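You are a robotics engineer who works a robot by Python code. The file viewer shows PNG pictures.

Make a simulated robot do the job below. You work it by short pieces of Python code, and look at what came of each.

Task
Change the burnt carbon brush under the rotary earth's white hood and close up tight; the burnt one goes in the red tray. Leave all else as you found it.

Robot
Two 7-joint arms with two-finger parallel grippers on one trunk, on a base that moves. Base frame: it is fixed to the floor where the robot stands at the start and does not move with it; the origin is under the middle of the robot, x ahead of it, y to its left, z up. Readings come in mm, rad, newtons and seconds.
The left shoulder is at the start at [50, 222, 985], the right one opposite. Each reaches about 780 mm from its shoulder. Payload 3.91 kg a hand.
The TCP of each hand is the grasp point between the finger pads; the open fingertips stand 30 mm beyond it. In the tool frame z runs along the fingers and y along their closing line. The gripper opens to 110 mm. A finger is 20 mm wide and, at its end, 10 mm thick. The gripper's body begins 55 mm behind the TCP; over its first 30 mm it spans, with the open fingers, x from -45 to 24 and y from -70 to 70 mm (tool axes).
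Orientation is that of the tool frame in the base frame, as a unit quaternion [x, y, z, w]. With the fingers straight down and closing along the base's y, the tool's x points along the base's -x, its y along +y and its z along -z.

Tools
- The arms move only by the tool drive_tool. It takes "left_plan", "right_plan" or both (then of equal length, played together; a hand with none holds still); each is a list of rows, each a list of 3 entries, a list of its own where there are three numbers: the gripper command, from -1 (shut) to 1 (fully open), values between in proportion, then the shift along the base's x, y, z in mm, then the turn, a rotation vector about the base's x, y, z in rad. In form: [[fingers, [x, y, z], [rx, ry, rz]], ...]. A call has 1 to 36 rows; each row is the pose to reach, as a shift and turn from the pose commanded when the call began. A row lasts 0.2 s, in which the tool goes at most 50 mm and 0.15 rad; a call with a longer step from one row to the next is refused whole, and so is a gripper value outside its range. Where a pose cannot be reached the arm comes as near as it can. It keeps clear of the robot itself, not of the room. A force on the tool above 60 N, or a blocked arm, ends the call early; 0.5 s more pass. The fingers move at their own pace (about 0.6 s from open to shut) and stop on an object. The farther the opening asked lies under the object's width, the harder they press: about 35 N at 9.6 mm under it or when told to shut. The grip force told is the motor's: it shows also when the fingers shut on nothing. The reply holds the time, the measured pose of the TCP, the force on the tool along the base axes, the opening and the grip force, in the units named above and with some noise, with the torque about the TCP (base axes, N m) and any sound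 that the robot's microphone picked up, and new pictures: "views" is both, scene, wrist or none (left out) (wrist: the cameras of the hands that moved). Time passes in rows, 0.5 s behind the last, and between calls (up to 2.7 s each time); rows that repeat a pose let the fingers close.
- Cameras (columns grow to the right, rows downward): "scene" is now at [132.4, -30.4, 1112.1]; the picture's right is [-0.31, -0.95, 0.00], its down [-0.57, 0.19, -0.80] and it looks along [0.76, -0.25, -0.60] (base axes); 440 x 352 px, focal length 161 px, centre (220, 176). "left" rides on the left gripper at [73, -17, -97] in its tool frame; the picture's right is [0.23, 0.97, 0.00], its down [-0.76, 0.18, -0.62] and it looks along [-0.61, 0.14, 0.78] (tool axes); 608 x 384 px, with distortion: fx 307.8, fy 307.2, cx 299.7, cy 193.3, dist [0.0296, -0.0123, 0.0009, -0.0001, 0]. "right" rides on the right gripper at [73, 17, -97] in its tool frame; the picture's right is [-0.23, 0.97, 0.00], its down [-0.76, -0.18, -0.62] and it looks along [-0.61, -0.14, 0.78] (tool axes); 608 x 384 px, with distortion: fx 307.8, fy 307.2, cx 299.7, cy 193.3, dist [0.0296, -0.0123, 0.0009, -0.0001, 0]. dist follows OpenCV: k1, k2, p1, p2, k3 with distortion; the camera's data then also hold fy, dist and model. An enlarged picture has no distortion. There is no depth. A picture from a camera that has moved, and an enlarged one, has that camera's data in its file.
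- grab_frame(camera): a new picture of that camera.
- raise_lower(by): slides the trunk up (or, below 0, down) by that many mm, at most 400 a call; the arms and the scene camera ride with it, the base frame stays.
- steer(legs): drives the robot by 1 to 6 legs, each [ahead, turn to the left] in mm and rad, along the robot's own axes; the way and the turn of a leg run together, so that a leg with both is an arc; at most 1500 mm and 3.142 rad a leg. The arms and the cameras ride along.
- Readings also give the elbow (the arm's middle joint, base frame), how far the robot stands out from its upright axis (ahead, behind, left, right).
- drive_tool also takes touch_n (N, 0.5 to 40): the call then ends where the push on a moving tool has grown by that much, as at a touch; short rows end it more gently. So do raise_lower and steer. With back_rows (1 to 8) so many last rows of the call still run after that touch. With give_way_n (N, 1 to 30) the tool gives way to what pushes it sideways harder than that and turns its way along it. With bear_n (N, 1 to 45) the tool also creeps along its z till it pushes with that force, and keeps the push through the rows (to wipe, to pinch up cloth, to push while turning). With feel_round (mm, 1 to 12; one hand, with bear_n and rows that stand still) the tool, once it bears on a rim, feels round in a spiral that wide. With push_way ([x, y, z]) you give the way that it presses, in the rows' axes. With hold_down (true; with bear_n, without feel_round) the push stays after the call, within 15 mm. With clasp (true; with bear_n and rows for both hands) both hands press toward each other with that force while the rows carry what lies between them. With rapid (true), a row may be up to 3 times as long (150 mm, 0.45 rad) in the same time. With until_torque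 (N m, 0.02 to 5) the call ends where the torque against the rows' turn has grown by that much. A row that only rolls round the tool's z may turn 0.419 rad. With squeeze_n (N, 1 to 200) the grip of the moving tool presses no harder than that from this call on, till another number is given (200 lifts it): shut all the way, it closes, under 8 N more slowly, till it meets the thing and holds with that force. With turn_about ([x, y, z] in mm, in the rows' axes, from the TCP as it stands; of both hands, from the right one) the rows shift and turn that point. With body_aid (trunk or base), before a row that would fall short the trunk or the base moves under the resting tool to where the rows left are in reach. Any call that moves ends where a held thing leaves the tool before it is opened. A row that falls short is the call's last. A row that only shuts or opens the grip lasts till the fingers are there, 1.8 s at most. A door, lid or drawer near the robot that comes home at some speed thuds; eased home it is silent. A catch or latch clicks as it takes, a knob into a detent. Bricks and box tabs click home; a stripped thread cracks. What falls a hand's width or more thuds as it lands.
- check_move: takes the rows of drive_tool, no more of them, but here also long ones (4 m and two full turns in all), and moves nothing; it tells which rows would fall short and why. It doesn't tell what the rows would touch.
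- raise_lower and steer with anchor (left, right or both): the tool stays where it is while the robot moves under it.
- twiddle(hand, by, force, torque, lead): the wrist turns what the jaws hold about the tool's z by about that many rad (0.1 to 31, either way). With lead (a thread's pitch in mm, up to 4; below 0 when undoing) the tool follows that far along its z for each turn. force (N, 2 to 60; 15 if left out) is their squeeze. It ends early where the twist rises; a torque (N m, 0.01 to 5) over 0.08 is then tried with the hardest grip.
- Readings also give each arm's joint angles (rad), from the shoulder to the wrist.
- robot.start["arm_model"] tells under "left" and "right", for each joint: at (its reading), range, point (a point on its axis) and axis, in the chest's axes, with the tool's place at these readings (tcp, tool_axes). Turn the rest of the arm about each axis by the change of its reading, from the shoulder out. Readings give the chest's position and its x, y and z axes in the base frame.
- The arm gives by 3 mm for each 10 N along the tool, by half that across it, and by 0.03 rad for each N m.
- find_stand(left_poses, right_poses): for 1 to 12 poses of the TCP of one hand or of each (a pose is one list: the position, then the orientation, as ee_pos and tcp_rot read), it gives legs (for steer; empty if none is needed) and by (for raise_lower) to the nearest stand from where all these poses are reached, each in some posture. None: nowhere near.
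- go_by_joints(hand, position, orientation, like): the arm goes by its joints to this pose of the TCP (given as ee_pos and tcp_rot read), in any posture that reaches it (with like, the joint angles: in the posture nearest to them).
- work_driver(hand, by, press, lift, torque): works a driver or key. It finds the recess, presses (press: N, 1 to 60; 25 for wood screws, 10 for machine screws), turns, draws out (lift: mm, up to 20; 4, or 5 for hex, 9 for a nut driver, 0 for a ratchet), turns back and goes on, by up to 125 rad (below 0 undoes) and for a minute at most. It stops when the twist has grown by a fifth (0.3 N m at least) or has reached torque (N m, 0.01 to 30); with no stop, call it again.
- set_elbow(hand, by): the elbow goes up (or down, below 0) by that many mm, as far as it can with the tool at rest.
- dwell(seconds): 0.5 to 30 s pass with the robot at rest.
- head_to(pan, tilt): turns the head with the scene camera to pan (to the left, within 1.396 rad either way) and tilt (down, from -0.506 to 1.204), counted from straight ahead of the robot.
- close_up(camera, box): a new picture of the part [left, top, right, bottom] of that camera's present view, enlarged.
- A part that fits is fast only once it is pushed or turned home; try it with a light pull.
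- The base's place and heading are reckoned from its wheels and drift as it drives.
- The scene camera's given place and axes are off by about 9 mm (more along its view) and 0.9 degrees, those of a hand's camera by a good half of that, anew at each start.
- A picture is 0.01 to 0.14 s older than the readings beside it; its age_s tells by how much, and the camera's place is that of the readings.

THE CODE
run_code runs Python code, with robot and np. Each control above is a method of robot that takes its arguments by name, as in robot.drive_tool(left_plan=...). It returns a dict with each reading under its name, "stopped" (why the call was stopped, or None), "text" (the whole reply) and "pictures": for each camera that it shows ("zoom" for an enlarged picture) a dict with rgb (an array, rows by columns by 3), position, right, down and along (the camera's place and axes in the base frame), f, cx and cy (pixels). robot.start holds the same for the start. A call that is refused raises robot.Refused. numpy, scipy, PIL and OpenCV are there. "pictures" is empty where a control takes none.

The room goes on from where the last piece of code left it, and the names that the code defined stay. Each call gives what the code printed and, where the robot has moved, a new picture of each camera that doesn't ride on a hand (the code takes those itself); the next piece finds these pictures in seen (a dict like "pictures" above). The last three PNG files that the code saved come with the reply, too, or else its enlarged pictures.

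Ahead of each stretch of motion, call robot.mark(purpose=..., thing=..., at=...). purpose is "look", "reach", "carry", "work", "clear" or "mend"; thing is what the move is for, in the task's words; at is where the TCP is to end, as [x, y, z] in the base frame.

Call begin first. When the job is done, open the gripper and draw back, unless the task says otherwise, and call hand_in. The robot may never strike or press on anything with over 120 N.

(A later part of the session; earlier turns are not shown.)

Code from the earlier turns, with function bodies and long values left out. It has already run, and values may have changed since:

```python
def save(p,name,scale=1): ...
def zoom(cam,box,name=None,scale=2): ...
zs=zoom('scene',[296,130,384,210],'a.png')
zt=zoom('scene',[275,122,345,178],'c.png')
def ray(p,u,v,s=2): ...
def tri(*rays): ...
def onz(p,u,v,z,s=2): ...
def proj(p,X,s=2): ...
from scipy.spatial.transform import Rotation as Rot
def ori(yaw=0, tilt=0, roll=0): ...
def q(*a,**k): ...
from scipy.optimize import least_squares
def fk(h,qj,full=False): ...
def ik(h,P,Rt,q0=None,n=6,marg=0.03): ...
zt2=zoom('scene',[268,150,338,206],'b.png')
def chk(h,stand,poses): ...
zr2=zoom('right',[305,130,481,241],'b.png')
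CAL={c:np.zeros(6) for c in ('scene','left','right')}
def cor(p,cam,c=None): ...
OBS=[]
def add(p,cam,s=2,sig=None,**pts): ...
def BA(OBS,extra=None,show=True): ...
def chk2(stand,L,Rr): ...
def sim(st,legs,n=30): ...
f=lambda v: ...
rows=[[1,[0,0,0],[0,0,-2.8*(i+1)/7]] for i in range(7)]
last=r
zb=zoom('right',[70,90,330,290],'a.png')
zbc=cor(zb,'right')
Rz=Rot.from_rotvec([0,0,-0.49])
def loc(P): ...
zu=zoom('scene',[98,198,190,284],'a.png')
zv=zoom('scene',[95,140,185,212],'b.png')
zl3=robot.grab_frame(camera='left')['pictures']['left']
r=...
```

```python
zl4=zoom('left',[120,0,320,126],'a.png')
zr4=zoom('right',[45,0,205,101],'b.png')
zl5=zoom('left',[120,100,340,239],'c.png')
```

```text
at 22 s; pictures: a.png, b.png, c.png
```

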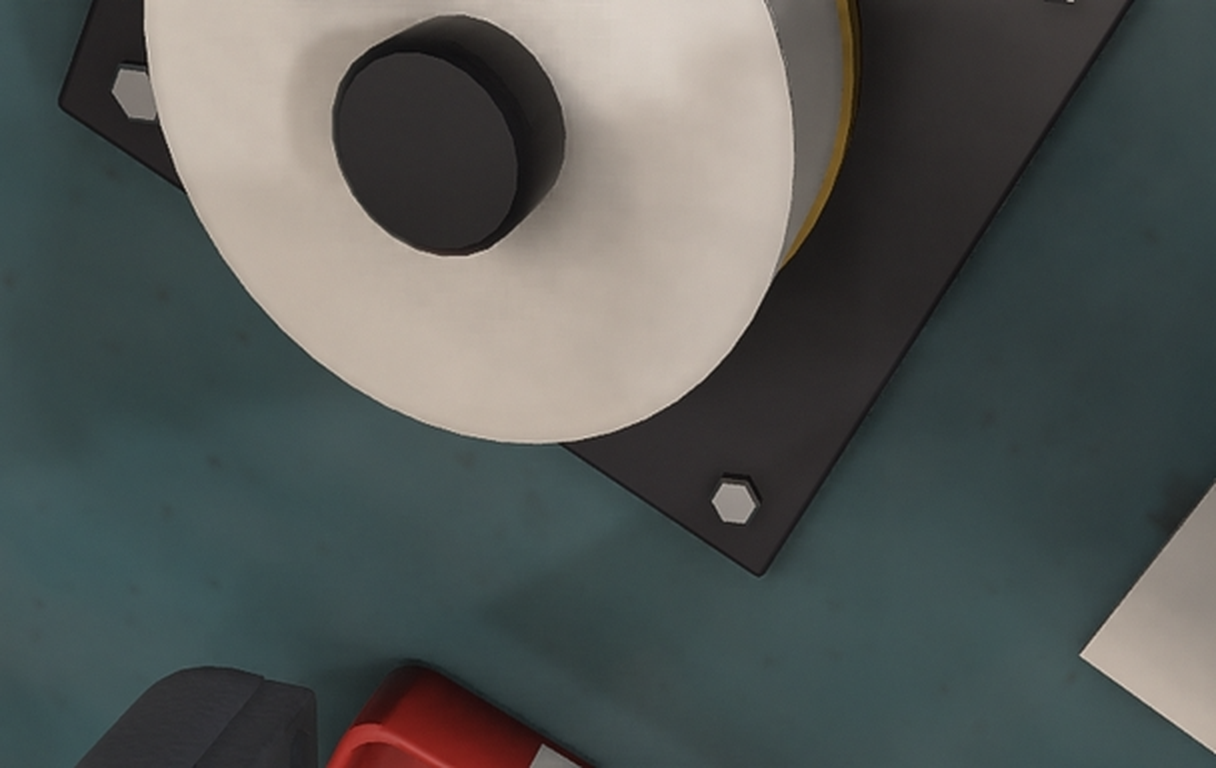

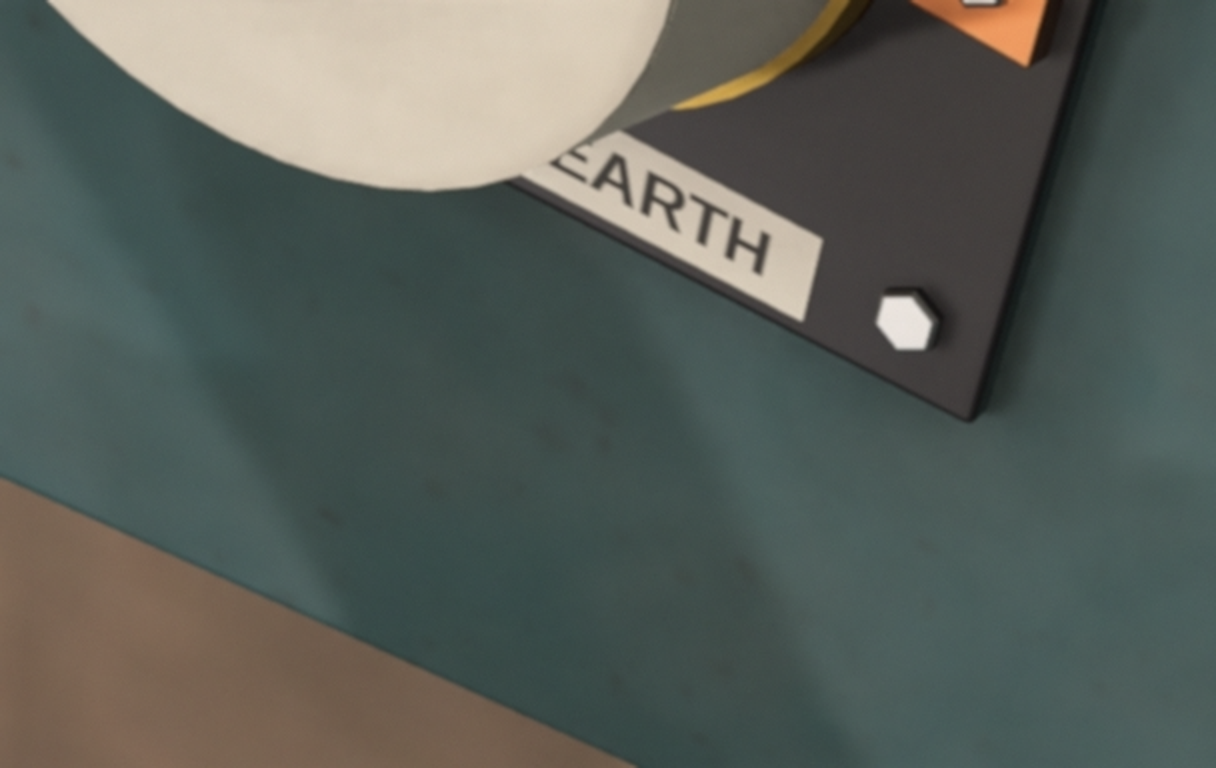

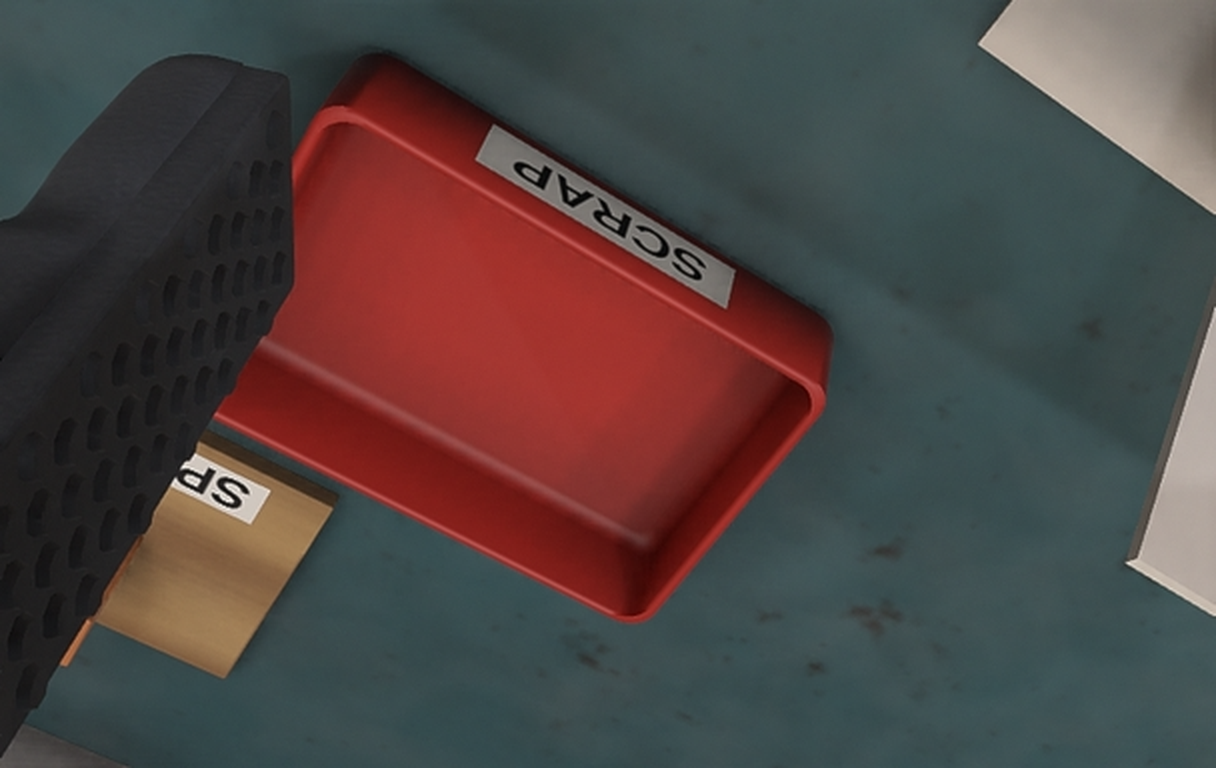

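```python
add(zr2,'right',boltBR=(377,595),scTL=(1124,673),scBL=(1097,624),scTR=(856,730),scBR=(832,680))
add(zt2,'scene',scTL=(158,495),scBL=(150,544),scTR=(396,537),scBR=(383,588),padBL=(319,269),padBR=(582,306),brBL=(455,223),board=(207,15))
add(zt,'scene',scTL=(158,416),scBL=(147,478),scTR=(432,447),scBR=(416,512),padBL=(315,268),padBR=(607,292),brBL=(472,192))
for o in OBS: o[0]['old']=True
add(zu,'scene',boltFR=(664,539),boltFL=(173,592),boltBR=(708,162),lug=(678,313),knob=(336,145),labFR=(601,593),labBR=(609,532),labFL=(230,632),labBL=(249,571))
add(zv,'scene',scTL=(174,572),scBL=(202,614),scTR=(420,552),scBR=(443,594),padBL=(549,166),padBR=(786,151),brush=(629,124),brBL=(616,109),spFL=(547,292),spBL=(558,264))
add(zl4,'left',knob=(425,151),boltBL=(734,503),boltBR=(138,94))
add(zl5,'left',scTL=(727,308),scBL=(736,269),scTR=(475,160),scBR=(494,124),padBL=(226,679),brBL=(66,667),spFL=(270,491),spBL=(250,524),board=(1128,565))
add(zr4,'right',boltFR=(905,321),labFR=(803,321),labBR=(823,240))
DR=np.zeros(3)
def BA(OBS,extra=None,show=True,only=None):
    global DR
    names=sorted({o[3] for o in OBS}); names=[n for n in names if sum(o[3]==n for o in OBS)>1]
    obs=[o for o in OBS if o[3] in names]
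    X0=[tri(*[ray(cor(o[0],o[1]),*o[4],o[2]) for o in obs if o[3]==n])[0] for n in names]
    cams=['scene','left','right']
    pri=np.r_[[.009]*3,4,4,7,[.005]*3,2.3,2.3,4,[.005]*3,2.3,2.3,4,20,20,0.03]; N=21
    groups={}
    for o in obs: groups.setdefault(id(o[0]),[]).append(o)
    G=[(g[0][0],g[0][1],g[0][2],[names.index(o[3]) for o in g],np.array([o[4] for o in g]),np.array([[o[5] or 0.0015] for o in g])) for g in groups.values()]
    def f(x):
        C={c:x[6*i:6*i+6] for i,c in enumerate(cams)}; P=x[N:].reshape(-1,3)
        Po=Rot.from_rotvec([0,0,x[20]]).apply(P-[664,-97,0])+[664+x[18],-97+x[19],0]
        res=[x[:N]/pri]
        for p,cam,s,ix,uv,sig in G:
            res.append(((proj(cor(p,cam,C[cam]),(Po if p.get('old') else P)[ix],s)-uv)/(s*p['f'])/sig).ravel())
        if extra: res.append(extra(C,dict(zip(names,P))))
        return np.concatenate(res)
    r=least_squares(f,np.r_[np.concatenate([CAL[c] for c in cams]),DR,np.ravel(X0)],x_scale=np.r_[pri,np.ones(3*len(names))])
    X=dict(zip(names,r.x[N:].reshape(-1,3))); DR=r.x[18:21]
    sd=np.sqrt(np.diag(np.linalg.inv(r.jac.T@r.jac)))
    for i,c in enumerate(cams):
        CAL[c]=r.x[6*i:6*i+6]
        if show: print(c,np.round(CAL[c][:3],4).tolist(),CAL[c][3:],sd[6*i+3:6*i+6])
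    if show:
        print('drift',np.round(DR,3).tolist())
        for i,n in enumerate(names):
            if only is None or n in only: print(n,X[n],sd[N+3*i:N+3+3*i])
        print('rms',np.sqrt(np.mean(r.fun[N:]**2)),'max',np.abs(r.fun[N:]).max())
    return X
def lev(C,X):
    b=np.array([X[k] for k in ('boltFR','boltFL','boltBR','boltBL')]); l=np.array([X[k][2] for k in ('labFR','labFL','labBR','labBL')])
    return np.r_[(b[:,2]-b[:,2].mean())/0.2,(l-l.mean())/0.2,(b.mean(0)-X['knob'])[:2]/0.6]
X=BA(OBS,lev)
```

```text
scene [-0.01, 0.0027, 0.0158] [ 4.9  3.6 -8. ] [1.  1.6 1.1]
left [-0.0009, -0.0082, 0.002] [ 4.8  0.8 -2.6] [1.2 1.5 1.8]
right [-0.0032, -0.0045, 0.0061] [ 0.2 -0.4 -5.5] [1.  1.4 1.8]
drift [1.419, 2.906, -0.007]
board [ 659.    57.7 1109.7] [1.4 1.  2.1]
boltBL [721. -28. 859.] [0.9 0.7 2.1]
boltBR [ 731.7 -167.5  859.1] [0.7 0.7 2.1]
boltFL [591.8 -37.7 859. ] [0.8 0.7 2. ]
boltFR [ 602.3 -177.1  859. ] [0.6 0.6 2. ]
brBL [1042.2  -39.7  897.1] [2.3 1.2 2.5]
brush [1029.6  -48.2  897.1] [2.5 1.3 2.4]
knob [ 661.5 -102.6  976.4] [0.7 0.6 2. ]
labBL [598.4 -55.1 854.7] [0.8 0.7 2. ]
labBR [ 606.  -159.3  854.8] [0.6 0.6 2. ]
labFL [582.3 -56.4 854.7] [0.7 0.7 2. ]
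labFR [ 590.  -160.2  854.7] [0.6 0.6 2. ]
lug [ 667.1 -171.1  870.5] [0.9 0.6 2.2]
padBL [1063.1    9.   853.3] [2.5 1.4 2.6]
padBR [1069.4  -99.8  854.7] [3.1 1.4 2.7]
scBL [799.8  49.4 854.1] [1.3 1.  2.3]
scBR [806.3 -30.3 854.1] [1.2 0.8 2.3]
scTL [800.5  49.7 875.2] [1.3 0.9 2.3]
scTR [806.3 -30.  876.1] [1.2 0.8 2.3]
spBL [988.3 -17.  854.2] [3.1 1.4 3.4]
spFL [969.5 -18.3 854.9] [2.9 1.4 3.4]
rms 0.4352357828662787 max 2.0997574758115527
at 22 s; pictures: none, as the robot has not moved
```

```python
import cv2
U=X['knob'][:2].copy()
def fitcirc(views,c0,fix=None):
    # views: list of (pic,cam,[(u,v)..]); c0=[x,y,z,r]
    def f(c):
        res=[]
        for p,cam,pts in views:
            pc=cor(p,cam)
            res+=[np.linalg.norm(onz(pc,u,v,c[2])[:2]-c[:2])-c[3] for u,v in pts]
        if fix: res+=[(c[i]-c0[i])*50 for i in fix]
        return res
    r=least_squares(f,c0); return r.x,np.abs(r.fun).max()
print('hood top',fitcirc([(zu,'scene',[(170,285),(300,383),(450,335),(562,160),(440,53),(270,135)]),(zl4,'left',[(146,30),(250,298),(540,443),(793,160)])],[*U,950,52]))
print('knob base',fitcirc([(zu,'scene',[(350,243),(400,222),(426,180)]),(zl4,'left',[(565,135),(460,14),(530,50)])],[*U,950,14],[0,1]))
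print('hood bottom',fitcirc([(zu,'scene',[(320,475),(400,501),(500,468),(580,395),(628,300)])],[*U,875,52],[0,1]))
print('brass top',fitcirc([(zu,'scene',[(320,486),(400,510),(500,478),(590,398),(637,300)])],[*U,875,52],[0,1]))
zuc=cor(zu,'scene'); P=onz(zuc,112,656,854.7); print(P,proj(zuc,P-[0,0,8]),proj(zuc,P-[0,0,10]))
zsc=cor(zs,'scene'); P=onz(zsc,131,553,854.7); print(P,proj(zsc,P-[0,0,8]),proj(zsc,P-[0,0,10]))
zvc=cor(zv,'scene'); print([onz(zvc,u,v,897.1) for u,v in [(616,109),(652,107),(644,139),(606,141)]],[onz(zvc,u,v,854) for u,v in [(632,221),(668,219),(676,188)]])
print([onz(zvc,u,v,882) for u,v in [(47,560),(535,525),(598,298),(182,326)]])
```

```text
hood top (array([ 662.8, -102.5,  945.9,   51.9]), np.float64(3.7809119614345903))
knob base (array([ 661.5, -102.6,  953.9,   15.6]), np.float64(0.4564468942145794))
hood bottom (array([ 661.5, -102.6,  878.4,   52.9]), np.float64(1.1445438609424983))
brass top (array([ 661.5, -102.6,  876.8,   55.1]), np.float64(1.3061654780088716))
[577.1 -25.7 854.7] [[125.6 664.9]] [[128.9 667.1]]
[574.3 -19.3 854.7] [[125.1 572.8]] [[123.6 577.7]]
[array([1041.7,  -39.1,  897.1]), array([1042.7,  -54.5,  897.1]), array([1017.9,  -57.3,  897.1]), array([1017. ,  -41.3,  897.1])] [array([1017.6,  -41. ,  854. ]), array([1018.5,  -56.8,  854. ]), array([1042. ,  -54.8,  854. ])]
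[array([801. ,  88.5, 882. ]), array([811.5, -68.6, 882. ]), array([930.4, -57.4, 882. ]), array([918.9,  99.3, 882. ])]
at 22 s; pictures: none, as the robot has not moved
```

```python
from scipy.spatial.transform import Slerp
def g(mm): return float(np.clip(mm/55.0-1,-1,1))
GR={'left':1.0,'right':1.0}
def pose(h,r=None):
    r=r or last; return np.array(r[h+'_ee_pos'],float),Rot.from_quat(r[h+'_tcp_rot'])
def dense(h,wps,rnd=25):
    P0,R0=pose(h); Ps=[P0]; Rs=[R0]
    for P,R in wps: Ps.append(np.array(P,float)); Rs.append(Rs[-1] if R is None else R)
    L=[max(np.linalg.norm(Ps[i+1]-Ps[i]),(Rs[i+1]*Rs[i].inv()).magnitude()*330,1e-3) for i in range(len(wps))]
    S=np.r_[0,np.cumsum(L)]; Ps=np.array(Ps); sl=Slerp(S,Rot.concatenate(Rs))
    def lin(s): return np.array([np.interp(s,S,Ps[:,k]) for k in range(3)])
    def at(s):
        s=min(max(s,0),S[-1]); p=lin(s)
        for i in range(1,len(S)-1):
            w=min(rnd,L[i-1]/2,L[i]/2)
            if abs(s-S[i])<w:
                t=(s-S[i]+w)/(2*w); p=(1-t)**2*lin(S[i]-w)+2*t*(1-t)*Ps[i]+t*t*lin(S[i]+w)
        return p-P0,(sl(s)*R0.inv()).as_rotvec()
    return at,S[-1]
def prof(L,step):
    n=1
    while True:
        w=np.minimum(1,np.minimum(np.arange(1,n+1)/2.0,np.arange(n,0,-1)/2.5))
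        if L*w.max()/w.sum()<=step*w.max()+1e-9: return np.cumsum(w)/w.sum()
        n+=1
def plan(left=None,right=None,gl=None,gr=None,step=45,rnd=25,span=None):
    D={h:dense(h,w,rnd) for h,w in (('left',left),('right',right)) if w}
    span=span or {}
    T=prof(max(d[1]/(span.get(h,(0,1))[1]-span.get(h,(0,1))[0]) for h,d in D.items()),step); out={}
    for h,(at,L) in D.items():
        gg={'left':gl,'right':gr}[h]; gg=GR[h] if gg is None else gg; a,b=span.get(h,(0,1))
        out[h+'_plan']=[[gg,*[v.tolist() for v in at(L*(t-a)/(b-a))]] for t in T]
    return out
def brief(r,hs=('left','right')):
    for h in hs:
        P,R=pose(h,r); z=R.apply([0,0,1]); x=R.apply([-1,0,0])
        print(h,P,'yaw %.3f'%np.arctan2(x[1],x[0]),'z',np.round(z,3).tolist(),'F',r[h+'_force'],'M',r[h+'_moment'],'open',r[h+'_opening'],'grip',r[h+'_grip_force'],'q',r[h+'_joint angles'],'elbow',r[h+'_elbow'])
    known=('time','left_','right_','trunk travel','robot x','stands out','chest axes','head pan')
    print('t',r['time'],'|',' | '.join(l for l in r['text'].split('\n') if not l.startswith(known) or 'mean' in l))
def run(pl,**kw):
    global last
    r=robot.drive_tool(**pl,**kw); last=r
    for h in ('left','right'):
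        if h+'_plan' in pl: GR[h]=pl[h+'_plan'][-1][0]
    brief(r,[h for h in ('left','right') if h+'_plan' in pl]); return r
def campic(h,P,R):
    s=-1 if h=='left' else 1
    return dict(position=np.array(P)+R.apply([73,17*s,-97]),right=R.apply([-0.227*s,0.974,0]),down=R.apply([-0.7615,-0.178*s,-0.623]),along=R.apply([-0.607,-0.142*s,0.782]),f=307.8,cx=299.7,cy=193.3)
for yaw in (0.49,0.3,0.1,-0.3,-0.5): print(yaw,proj(campic('left',[480,0,1100],ori(yaw)),[[*U,880],[*U,950]],1))
pl=plan(left=[([480,0,1100],ori(0.3))],right=[([*U,1075],ori(-2.31)),([*U,1030],None)],gr=g(64),gl=g(64),span={'left':(0,0.55)})
print(len(pl['left_plan']),robot.check_move(**pl)['text'])
```

```text
0.49 [[120.3 115.8]
 [ 85.5 148.2]]
0.3 [[145.6 144.6]
 [118.  179.9]]
0.1 [[173.8 168.6]
 [152.7 205.6]]
-0.3 [[232.8 199.5]
 [222.6 238.1]]
-0.5 [[262.9 207.4]
 [257.4 246.2]]
9 every row is in reach
at 22 s; pictures: scene
```

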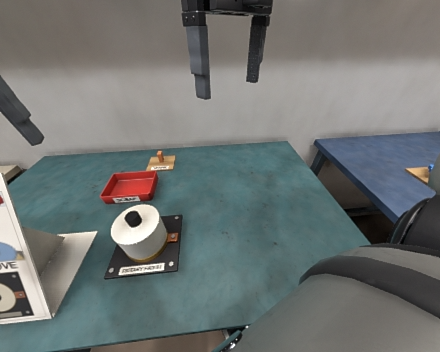

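```python
robot.mark(purpose='reach',thing='white hood',at=[661.5,-102.6,986])
LP=np.array([480,0,1100.])
r=run(plan(left=[(LP,ori(0.58))],right=[([*U,1075],ori(-2.31)),([*U,1030],None)],gr=g(64),gl=g(58),span={'left':(0,0.55)}),views='wrist')
save(r['pictures']['right'],'a.png',2); save(r['pictures']['left'],'b.png',2)
zw=zoom('scene',[85,160,175,232],'c.png')
```

```text
left [ 479.6    1.3 1099.9] yaw 0.574 z [0.001, 0.002, -1.0] F [-0.2, -0.3, 0.6] M [0.0, -0.02, -0.01] open 58.6 grip 0.1 q [2.068, 1.072, -1.524, 2.344, -1.058, 1.742, -1.731] elbow [275.5, 201.1, 1232.7]
right [ 662.2 -102.6 1029.9] yaw -2.306 z [-0.004, -0.002, -1.0] F [0.2, -0.4, -0.5] M [-0.01, 0.0, 0.01] open 64.5 grip 0.1 q [2.241, 0.054, -2.11, 1.653, -0.864, 1.133, 0.897] elbow [691.6, -366.3, 1333.8]
t 24.0 | left joints allow a turn about the tool's z of: [1.396, -4.887] | right joints allow a turn about the tool's z of: [1.92, -4.014] | chest position: [331.3, -308.9, 1154.9] | stops so far: 1
at 24 s; pictures: scene, a.png, b.png, c.png
```

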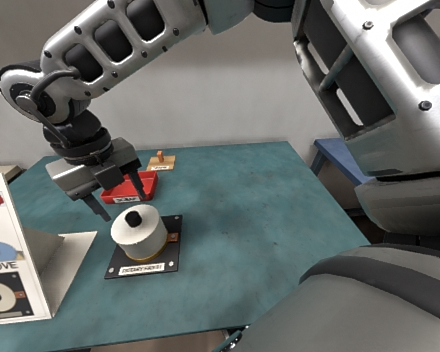

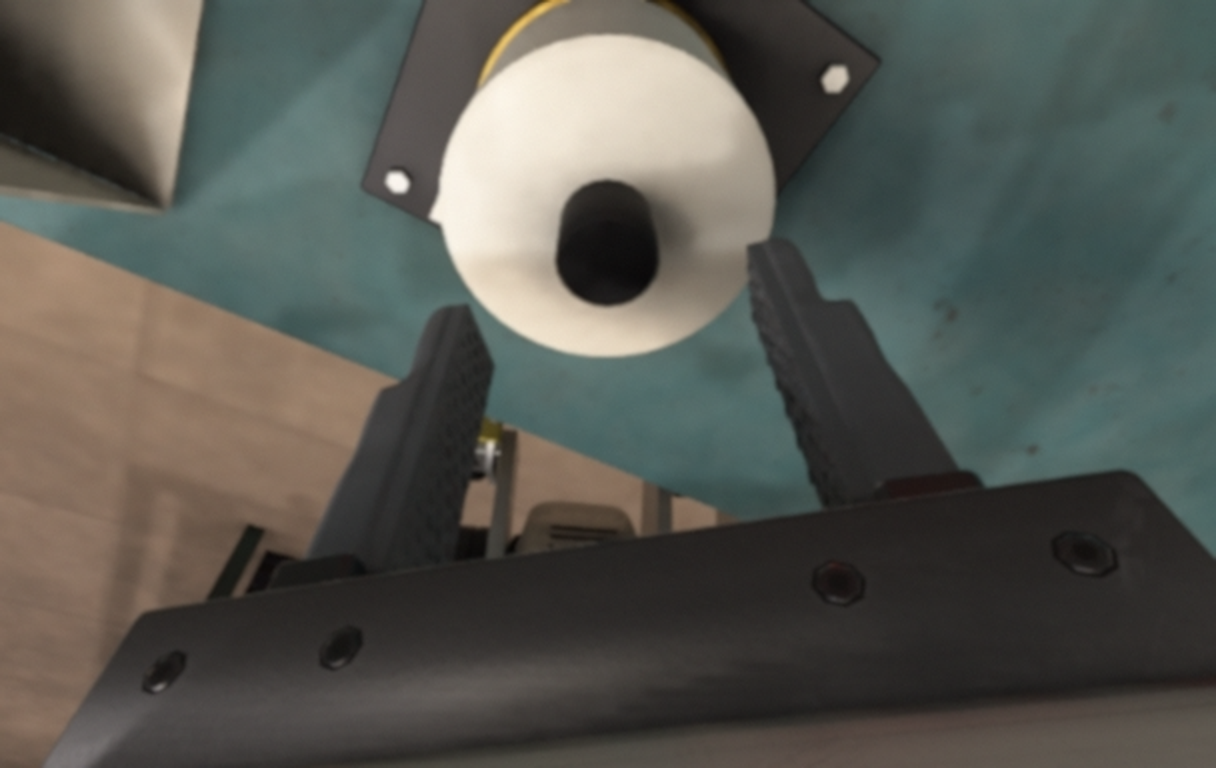

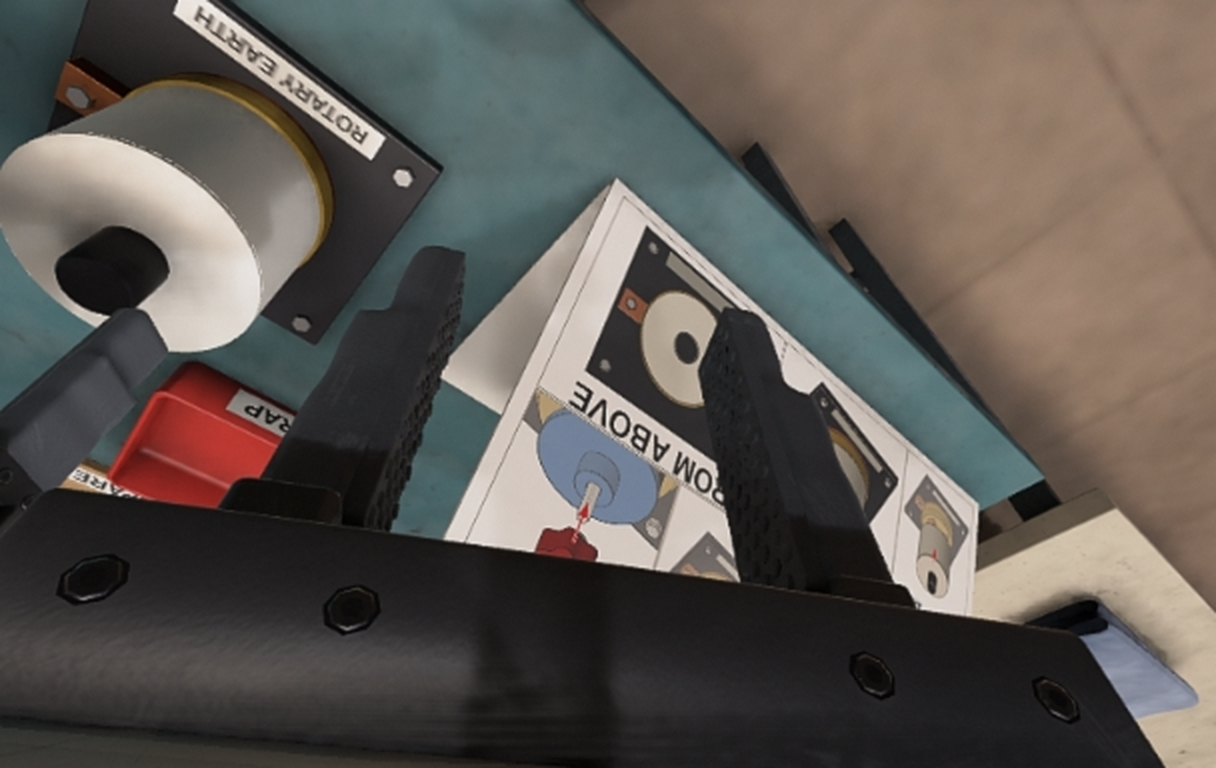

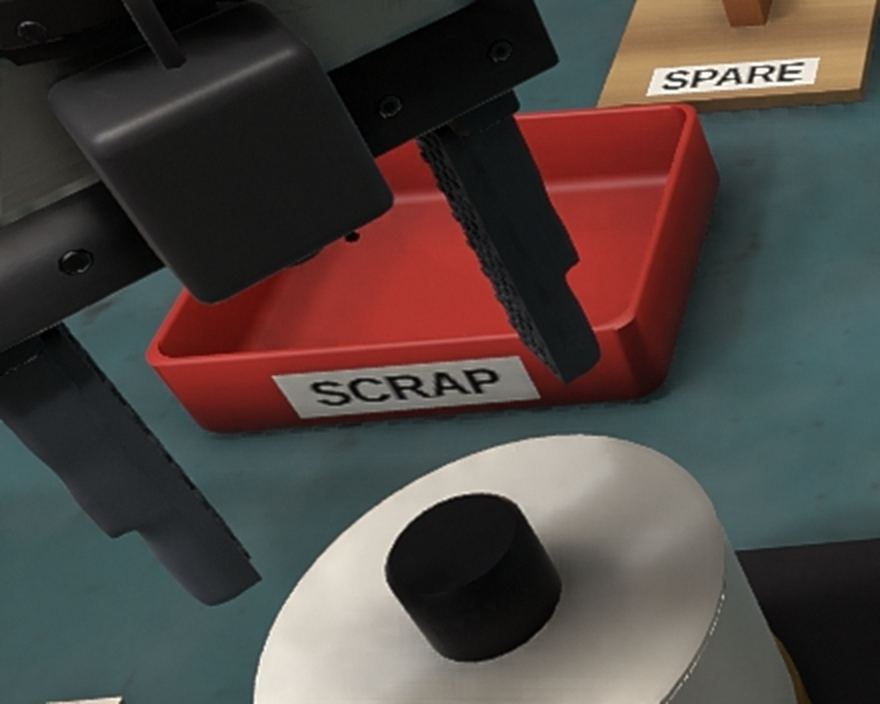

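```python
zr5=zoom('right',[170,0,460,183],'a.png')
zl6=zoom('left',[0,0,290,183],'b.png')
zr6=zoom('right',[190,90,430,242],'c.png')
P,R=pose('right')
for sy in (-1,1):
    T=[P+R.apply([sx,sy*32.25,30]) for sx in (-10,10)]
    print(sy,proj(cor(zw,'scene'),T).tolist(),proj(cor(zr6,'right'),T).tolist())
print({k:proj(cor(zr5,'right'),X[k])[0] for k in ('boltFL','boltBR','knob')})
print({k:proj(cor(zl6,'left'),X[k])[0] for k in ('boltFL','boltBL','knob','lug','labFL','labBL','labBR')})
```

```text
-1 [[283.15855160601564, 605.9868345088073], [241.53682540497744, 550.9551681397194]] [[304.4617851801284, 440.821548433467], [236.8272650972715, 279.50121953580424]]
1 [[577.91586223129, 413.11084869639683], [532.3995844911414, 368.81772314990747]] [[916.5017489465899, 318.38358207653016], [896.110256733303, 136.0635341660502]]
{'boltFL': array([120.4, 372.6]), 'boltBR': array([1038.5,  157.3]), 'knob': array([559.1, 537.2])}
{'boltFL': array([833. , 379.9]), 'boltBL': array([621.2, 686.7]), 'knob': array([197.8, 608.7]), 'lug': array([167.9, 218. ]), 'labFL': array([797.7, 297.3]), 'labBL': array([767.6, 344.6]), 'labBR': array([359.8,  42.4])}
at 24 s; pictures: a.png, b.png, c.png
```

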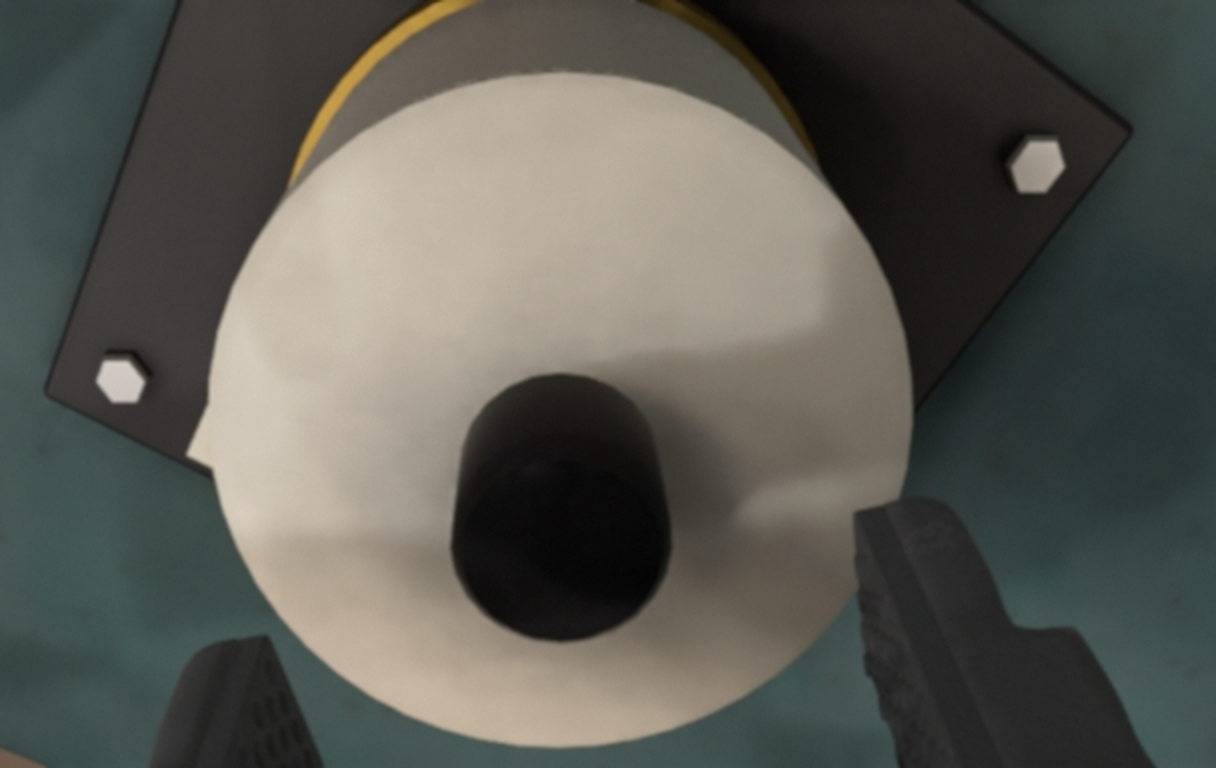

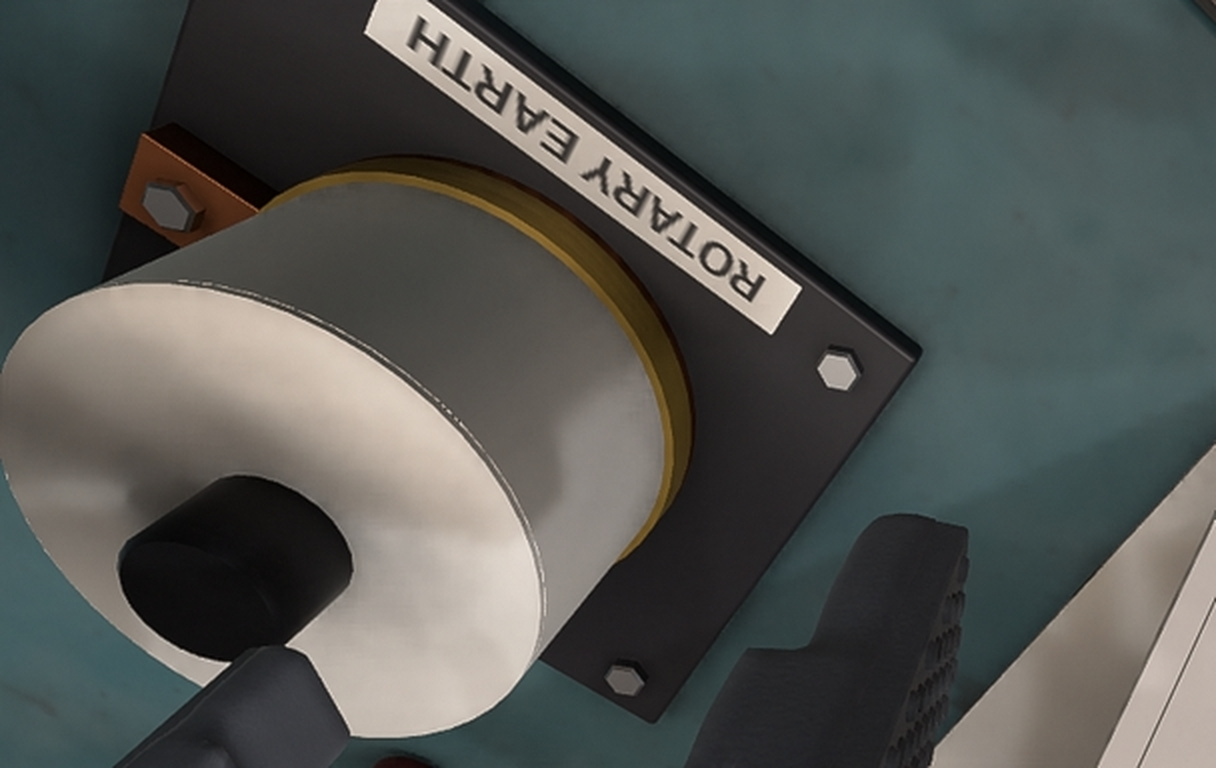

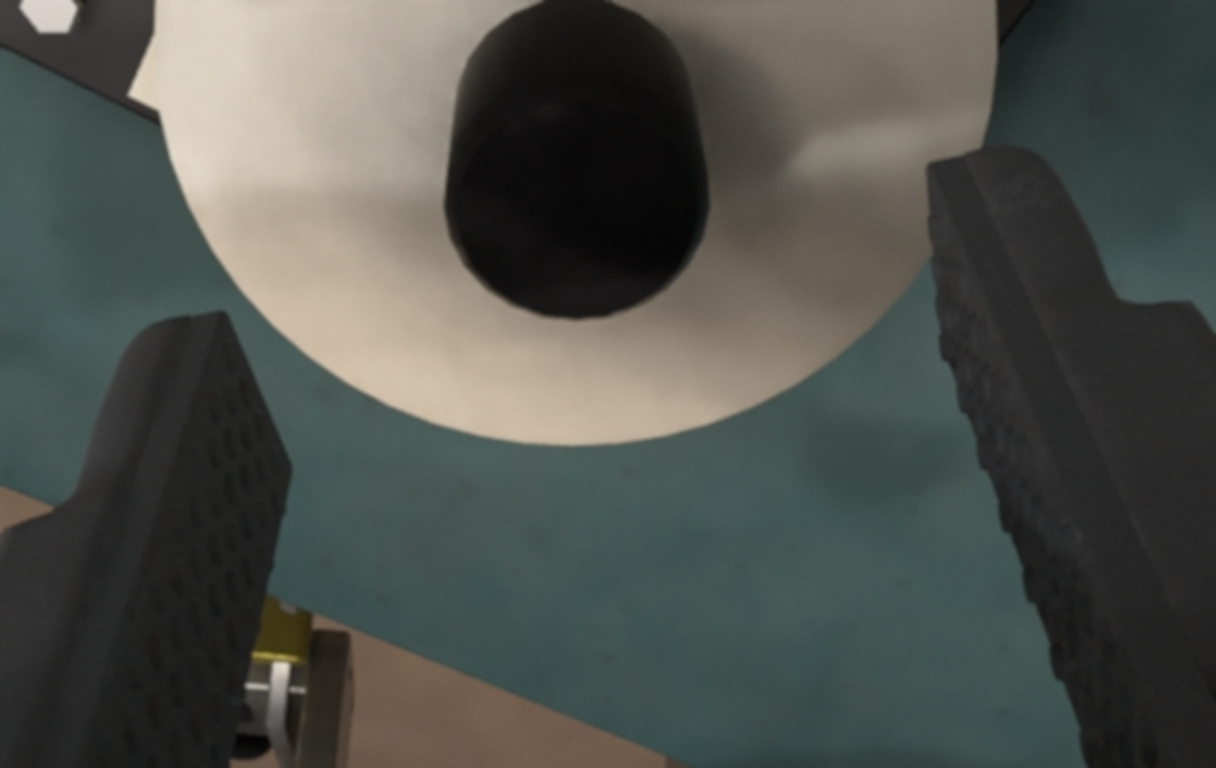

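```python
add(zr5,'right',boltFL=(121,381),boltBR=(1037,165),knob=(561,548),labFL=(186,454))
add(zl6,'left',boltFL=(837,370),boltBL=(624,680),lug=(165,207),labFL=(801,288),labBL=(772,335),labBR=(363,33),knob=(199,598))
Pf,Rf_=pose('right')
# fingertip corners as ordinary points
add(zw,'scene',fA=(261,580),fB=(566,383))
add(zr6,'right',fA=(291,467))
add(zl6,'left',fB=(286,646))
for sx in(-10,10): print(sx,proj(cor(zl6,'left'),[Pf+Rf_.apply([sx,sy*32.25,z]) for sy in (-1,1) for z in (25,30)]).tolist())
OBS[:]=[o for o in OBS if not (o[3]=='fB')]
X=BA(OBS,lev,only=['knob','labFR','fA','brush'])
print('fA in tool',Rf_.inv().apply(X['fA']-Pf))
def intool(p,cam,u,v,P,R,axis,val):
    o,d=ray(cor(p,cam),u,v); o=R.inv().apply(o-P); d=R.inv().apply(d); return o+d*(val-o[axis])/d[axis]
for z in (22,25,28,30): print(z,[intool(zr6,'right',u,v,Pf,Rf_,2,z) for u,v in [(225,311),(291,467),(927,164)]],[intool(zw,'scene',u,v,Pf,Rf_,2,z) for u,v in [(261,580),(566,383)]],[intool(zl6,'left',u,v,Pf,Rf_,2,z) for u,v in [(286,646),(350,735)]])
```

```text
-10 [[241.5724303992572, 637.4401834055722], [258.83359510905393, 622.6223524296208], [-118.41912502267746, 648.1339047914855], [-95.24543471251104, 633.2523085087599]]
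10 [[298.7793656237483, 731.4312495170294], [314.2279989544835, 715.8719922890341], [-42.83491516229742, 740.8577232842376], [-22.05714813388863, 725.2636732338661]]
scene [-0.0091, -0.0022, 0.0136] [ 6.8  4.6 -8.3] [0.8 1.5 1. ]
left [0.0018, -0.0039, -0.002] [ 4.6  1.9 -3.6] [0.9 1.4 1.6]
right [-0.0074, -0.0015, 0.0043] [-1.  -2.1 -6.2] [0.6 1.3 1.5]
drift [3.927, 3.865, -0.008]
brush [1029.3  -45.8  896.6] [2.4 1.  2.2]
fA [ 632.3  -86.2 1005.6] [0.6 0.5 1.8]
knob [ 660.7 -102.6  975.8] [0.5 0.4 1.8]
labFR [ 588.9 -160.6  854. ] [0.5 0.4 1.8]
rms 0.5820035972894209 max 2.245241148894485
fA in tool [ -7.8 -33.1  24.4]
22 [array([ 12.5, -32. ,  22. ]), array([ -6.2, -32.1,  22. ]), array([12.3, 33.2, 22. ])] [array([-10.2, -33.3,  22. ]), array([-9.4, 32.4, 22. ])] [array([ -8.6, -41.5,  22. ]), array([ 10.3, -43.8,  22. ])]
25 [array([ 10.9, -33.1,  25. ]), array([ -8.2, -33.2,  25. ]), array([10.8, 33.6, 25. ])] [array([ -7. , -33.4,  25. ]), array([-6.3, 33.1, 25. ])] [array([ -6.8, -38.8,  25. ]), array([ 12.4, -41.2,  25. ])]
28 [array([  9.3, -34.3,  28. ]), array([-10.2, -34.3,  28. ]), array([ 9.2, 34. , 28. ])] [array([ -3.9, -33.5,  28. ]), array([-3.2, 33.7, 28. ])] [array([ -5. , -36.2,  28. ]), array([ 14.4, -38.5,  28. ])]
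30 [array([  8.3, -35. ,  30. ]), array([-11.6, -35.1,  30. ]), array([ 8.1, 34.3, 30. ])] [array([ -1.9, -33.5,  30. ]), array([-1.1, 34.2, 30. ])] [array([ -3.9, -34.4,  30. ]), array([ 15.8, -36.8,  30. ])]
at 24 s; pictures: none, as the robot has not moved
```

```python
U=X['knob'][:2].copy()
pl=plan(right=[([*U,985],ori(-2.31))],step=25)
pl['right_plan']+=[[-1,*pl['right_plan'][-1][1:]]]
r=run(pl,views='wrist'); save(r['pictures']['right'],'a.png',2)
zoom('scene',[98,180,178,244],'b.png'); zoom('left',[0,60,190,180],'c.png')
```

```text
right [ 661.  -101.5  985. ] yaw -2.314 z [0.008, -0.003, -1.0] F [1.4, -1.4, 0.6] M [-0.06, 0.02, -0.03] open 28.9 grip 34.6 q [2.189, 0.003, -2.185, 1.682, -0.915, 1.016, 0.948] elbow [692.4, -350.3, 1316.7]
t 25.6 | right joints allow a turn about the tool's z of: [2.094, -4.014] | chest position: [331.5, -309.0, 1155.1] | stops so far: 1
at 26 s; pictures: scene, a.png, b.png, c.png
```

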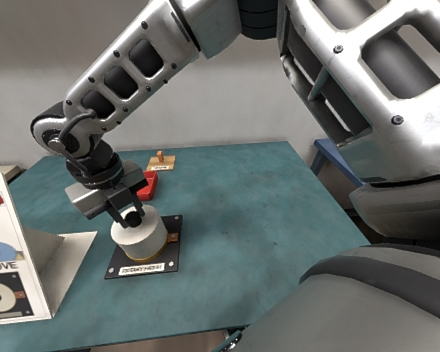

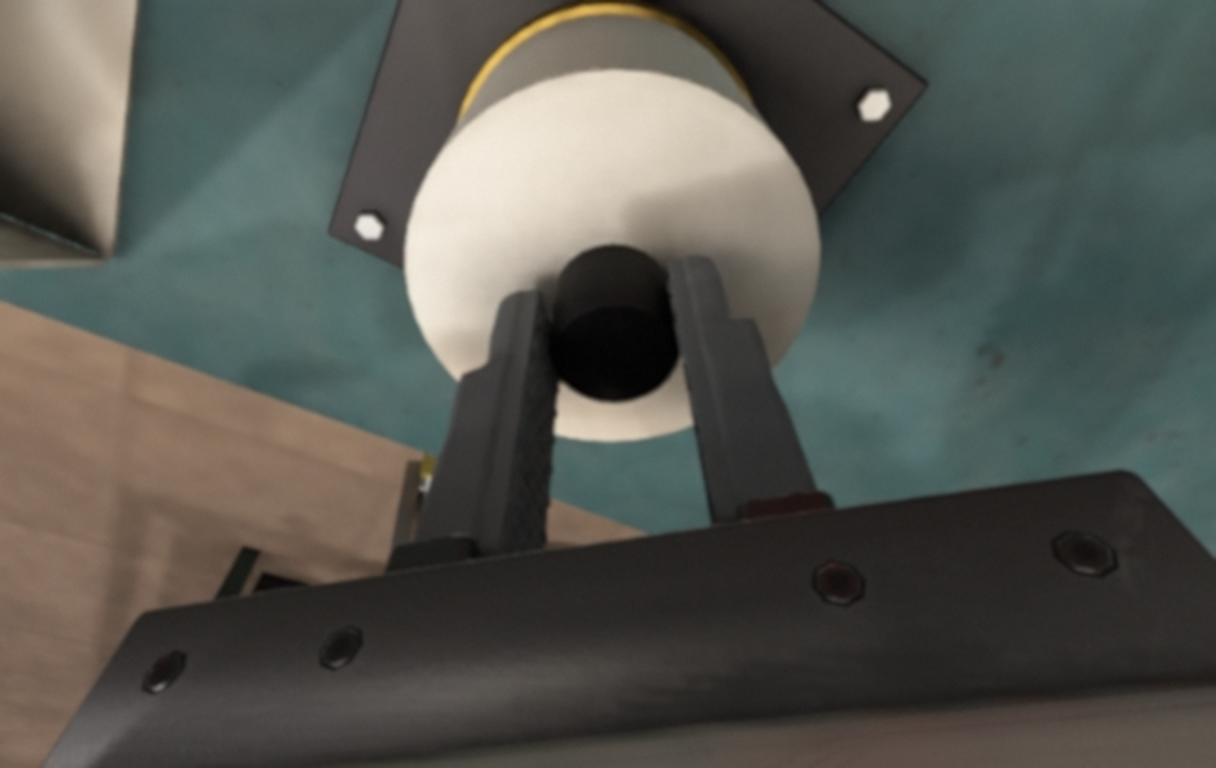

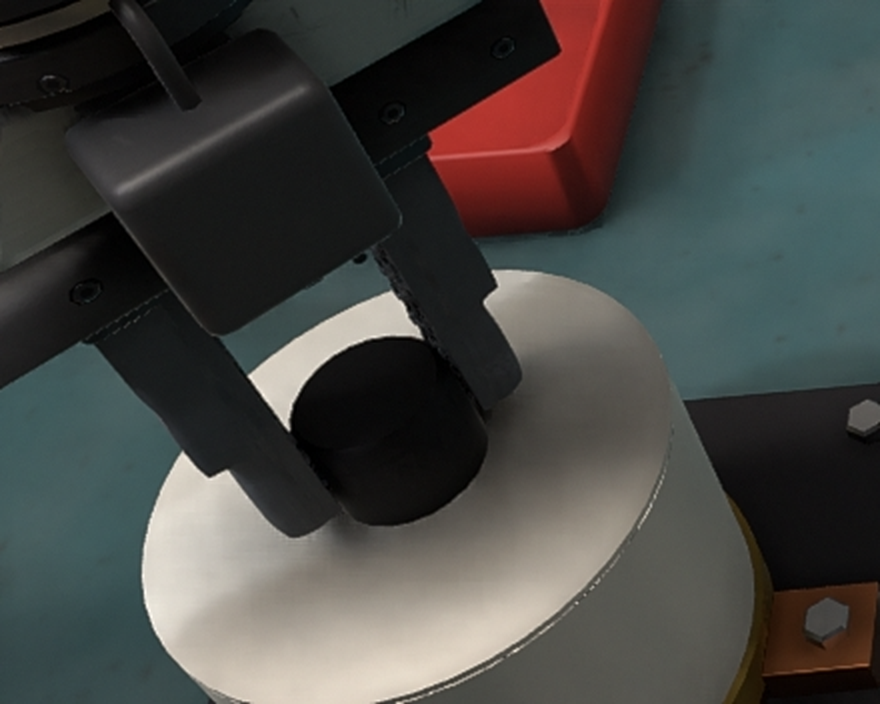

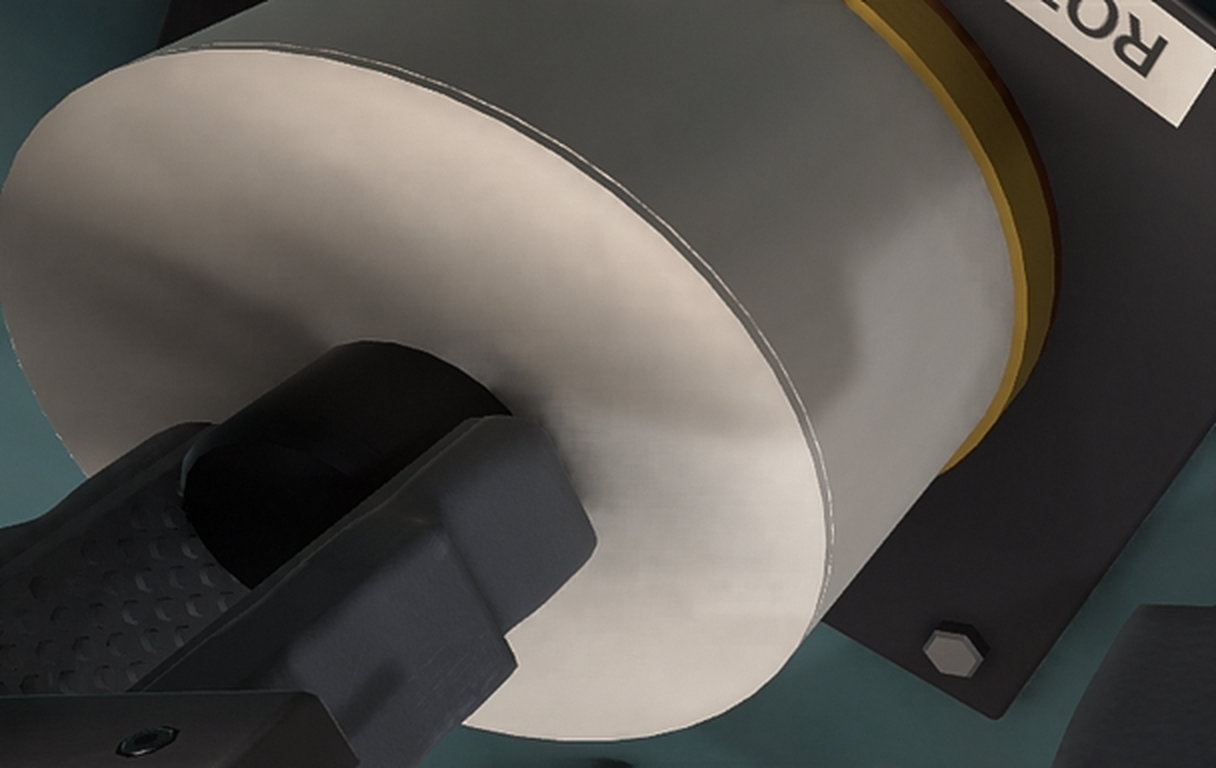

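```python
HOOD_HOME=pose('right'); hood_home_pic=zoom('right',[150,0,480,208])
robot.mark(purpose='work',thing='white hood',at=[661,-102,1000])
r=run(dict(right_plan=[[-1,[0,0,z],[0,0,0]] for z in (3,7,12,17)]),touch_n=28)
zoom('scene',[98,190,186,284],'b.png'); zoom('left',[0,0,290,183],'c.png')
```

```text
right [ 660.4 -103.4 1001.8] yaw -2.314 z [0.007, -0.001, -1.0] F [-0.2, -0.1, -0.8] M [0.03, 0.01, -0.04] open 28.9 grip 34.9 q [2.213, 0.021, -2.161, 1.681, -0.895, 1.052, 0.934] elbow [691.9, -357.7, 1325.8]
t 26.8 | right joints allow a turn about the tool's z of: [2.094, -4.014] | chest position: [331.4, -308.9, 1155.1] | heard: pop | stops so far: 1
at 27 s; pictures: scene, b.png, c.png
```

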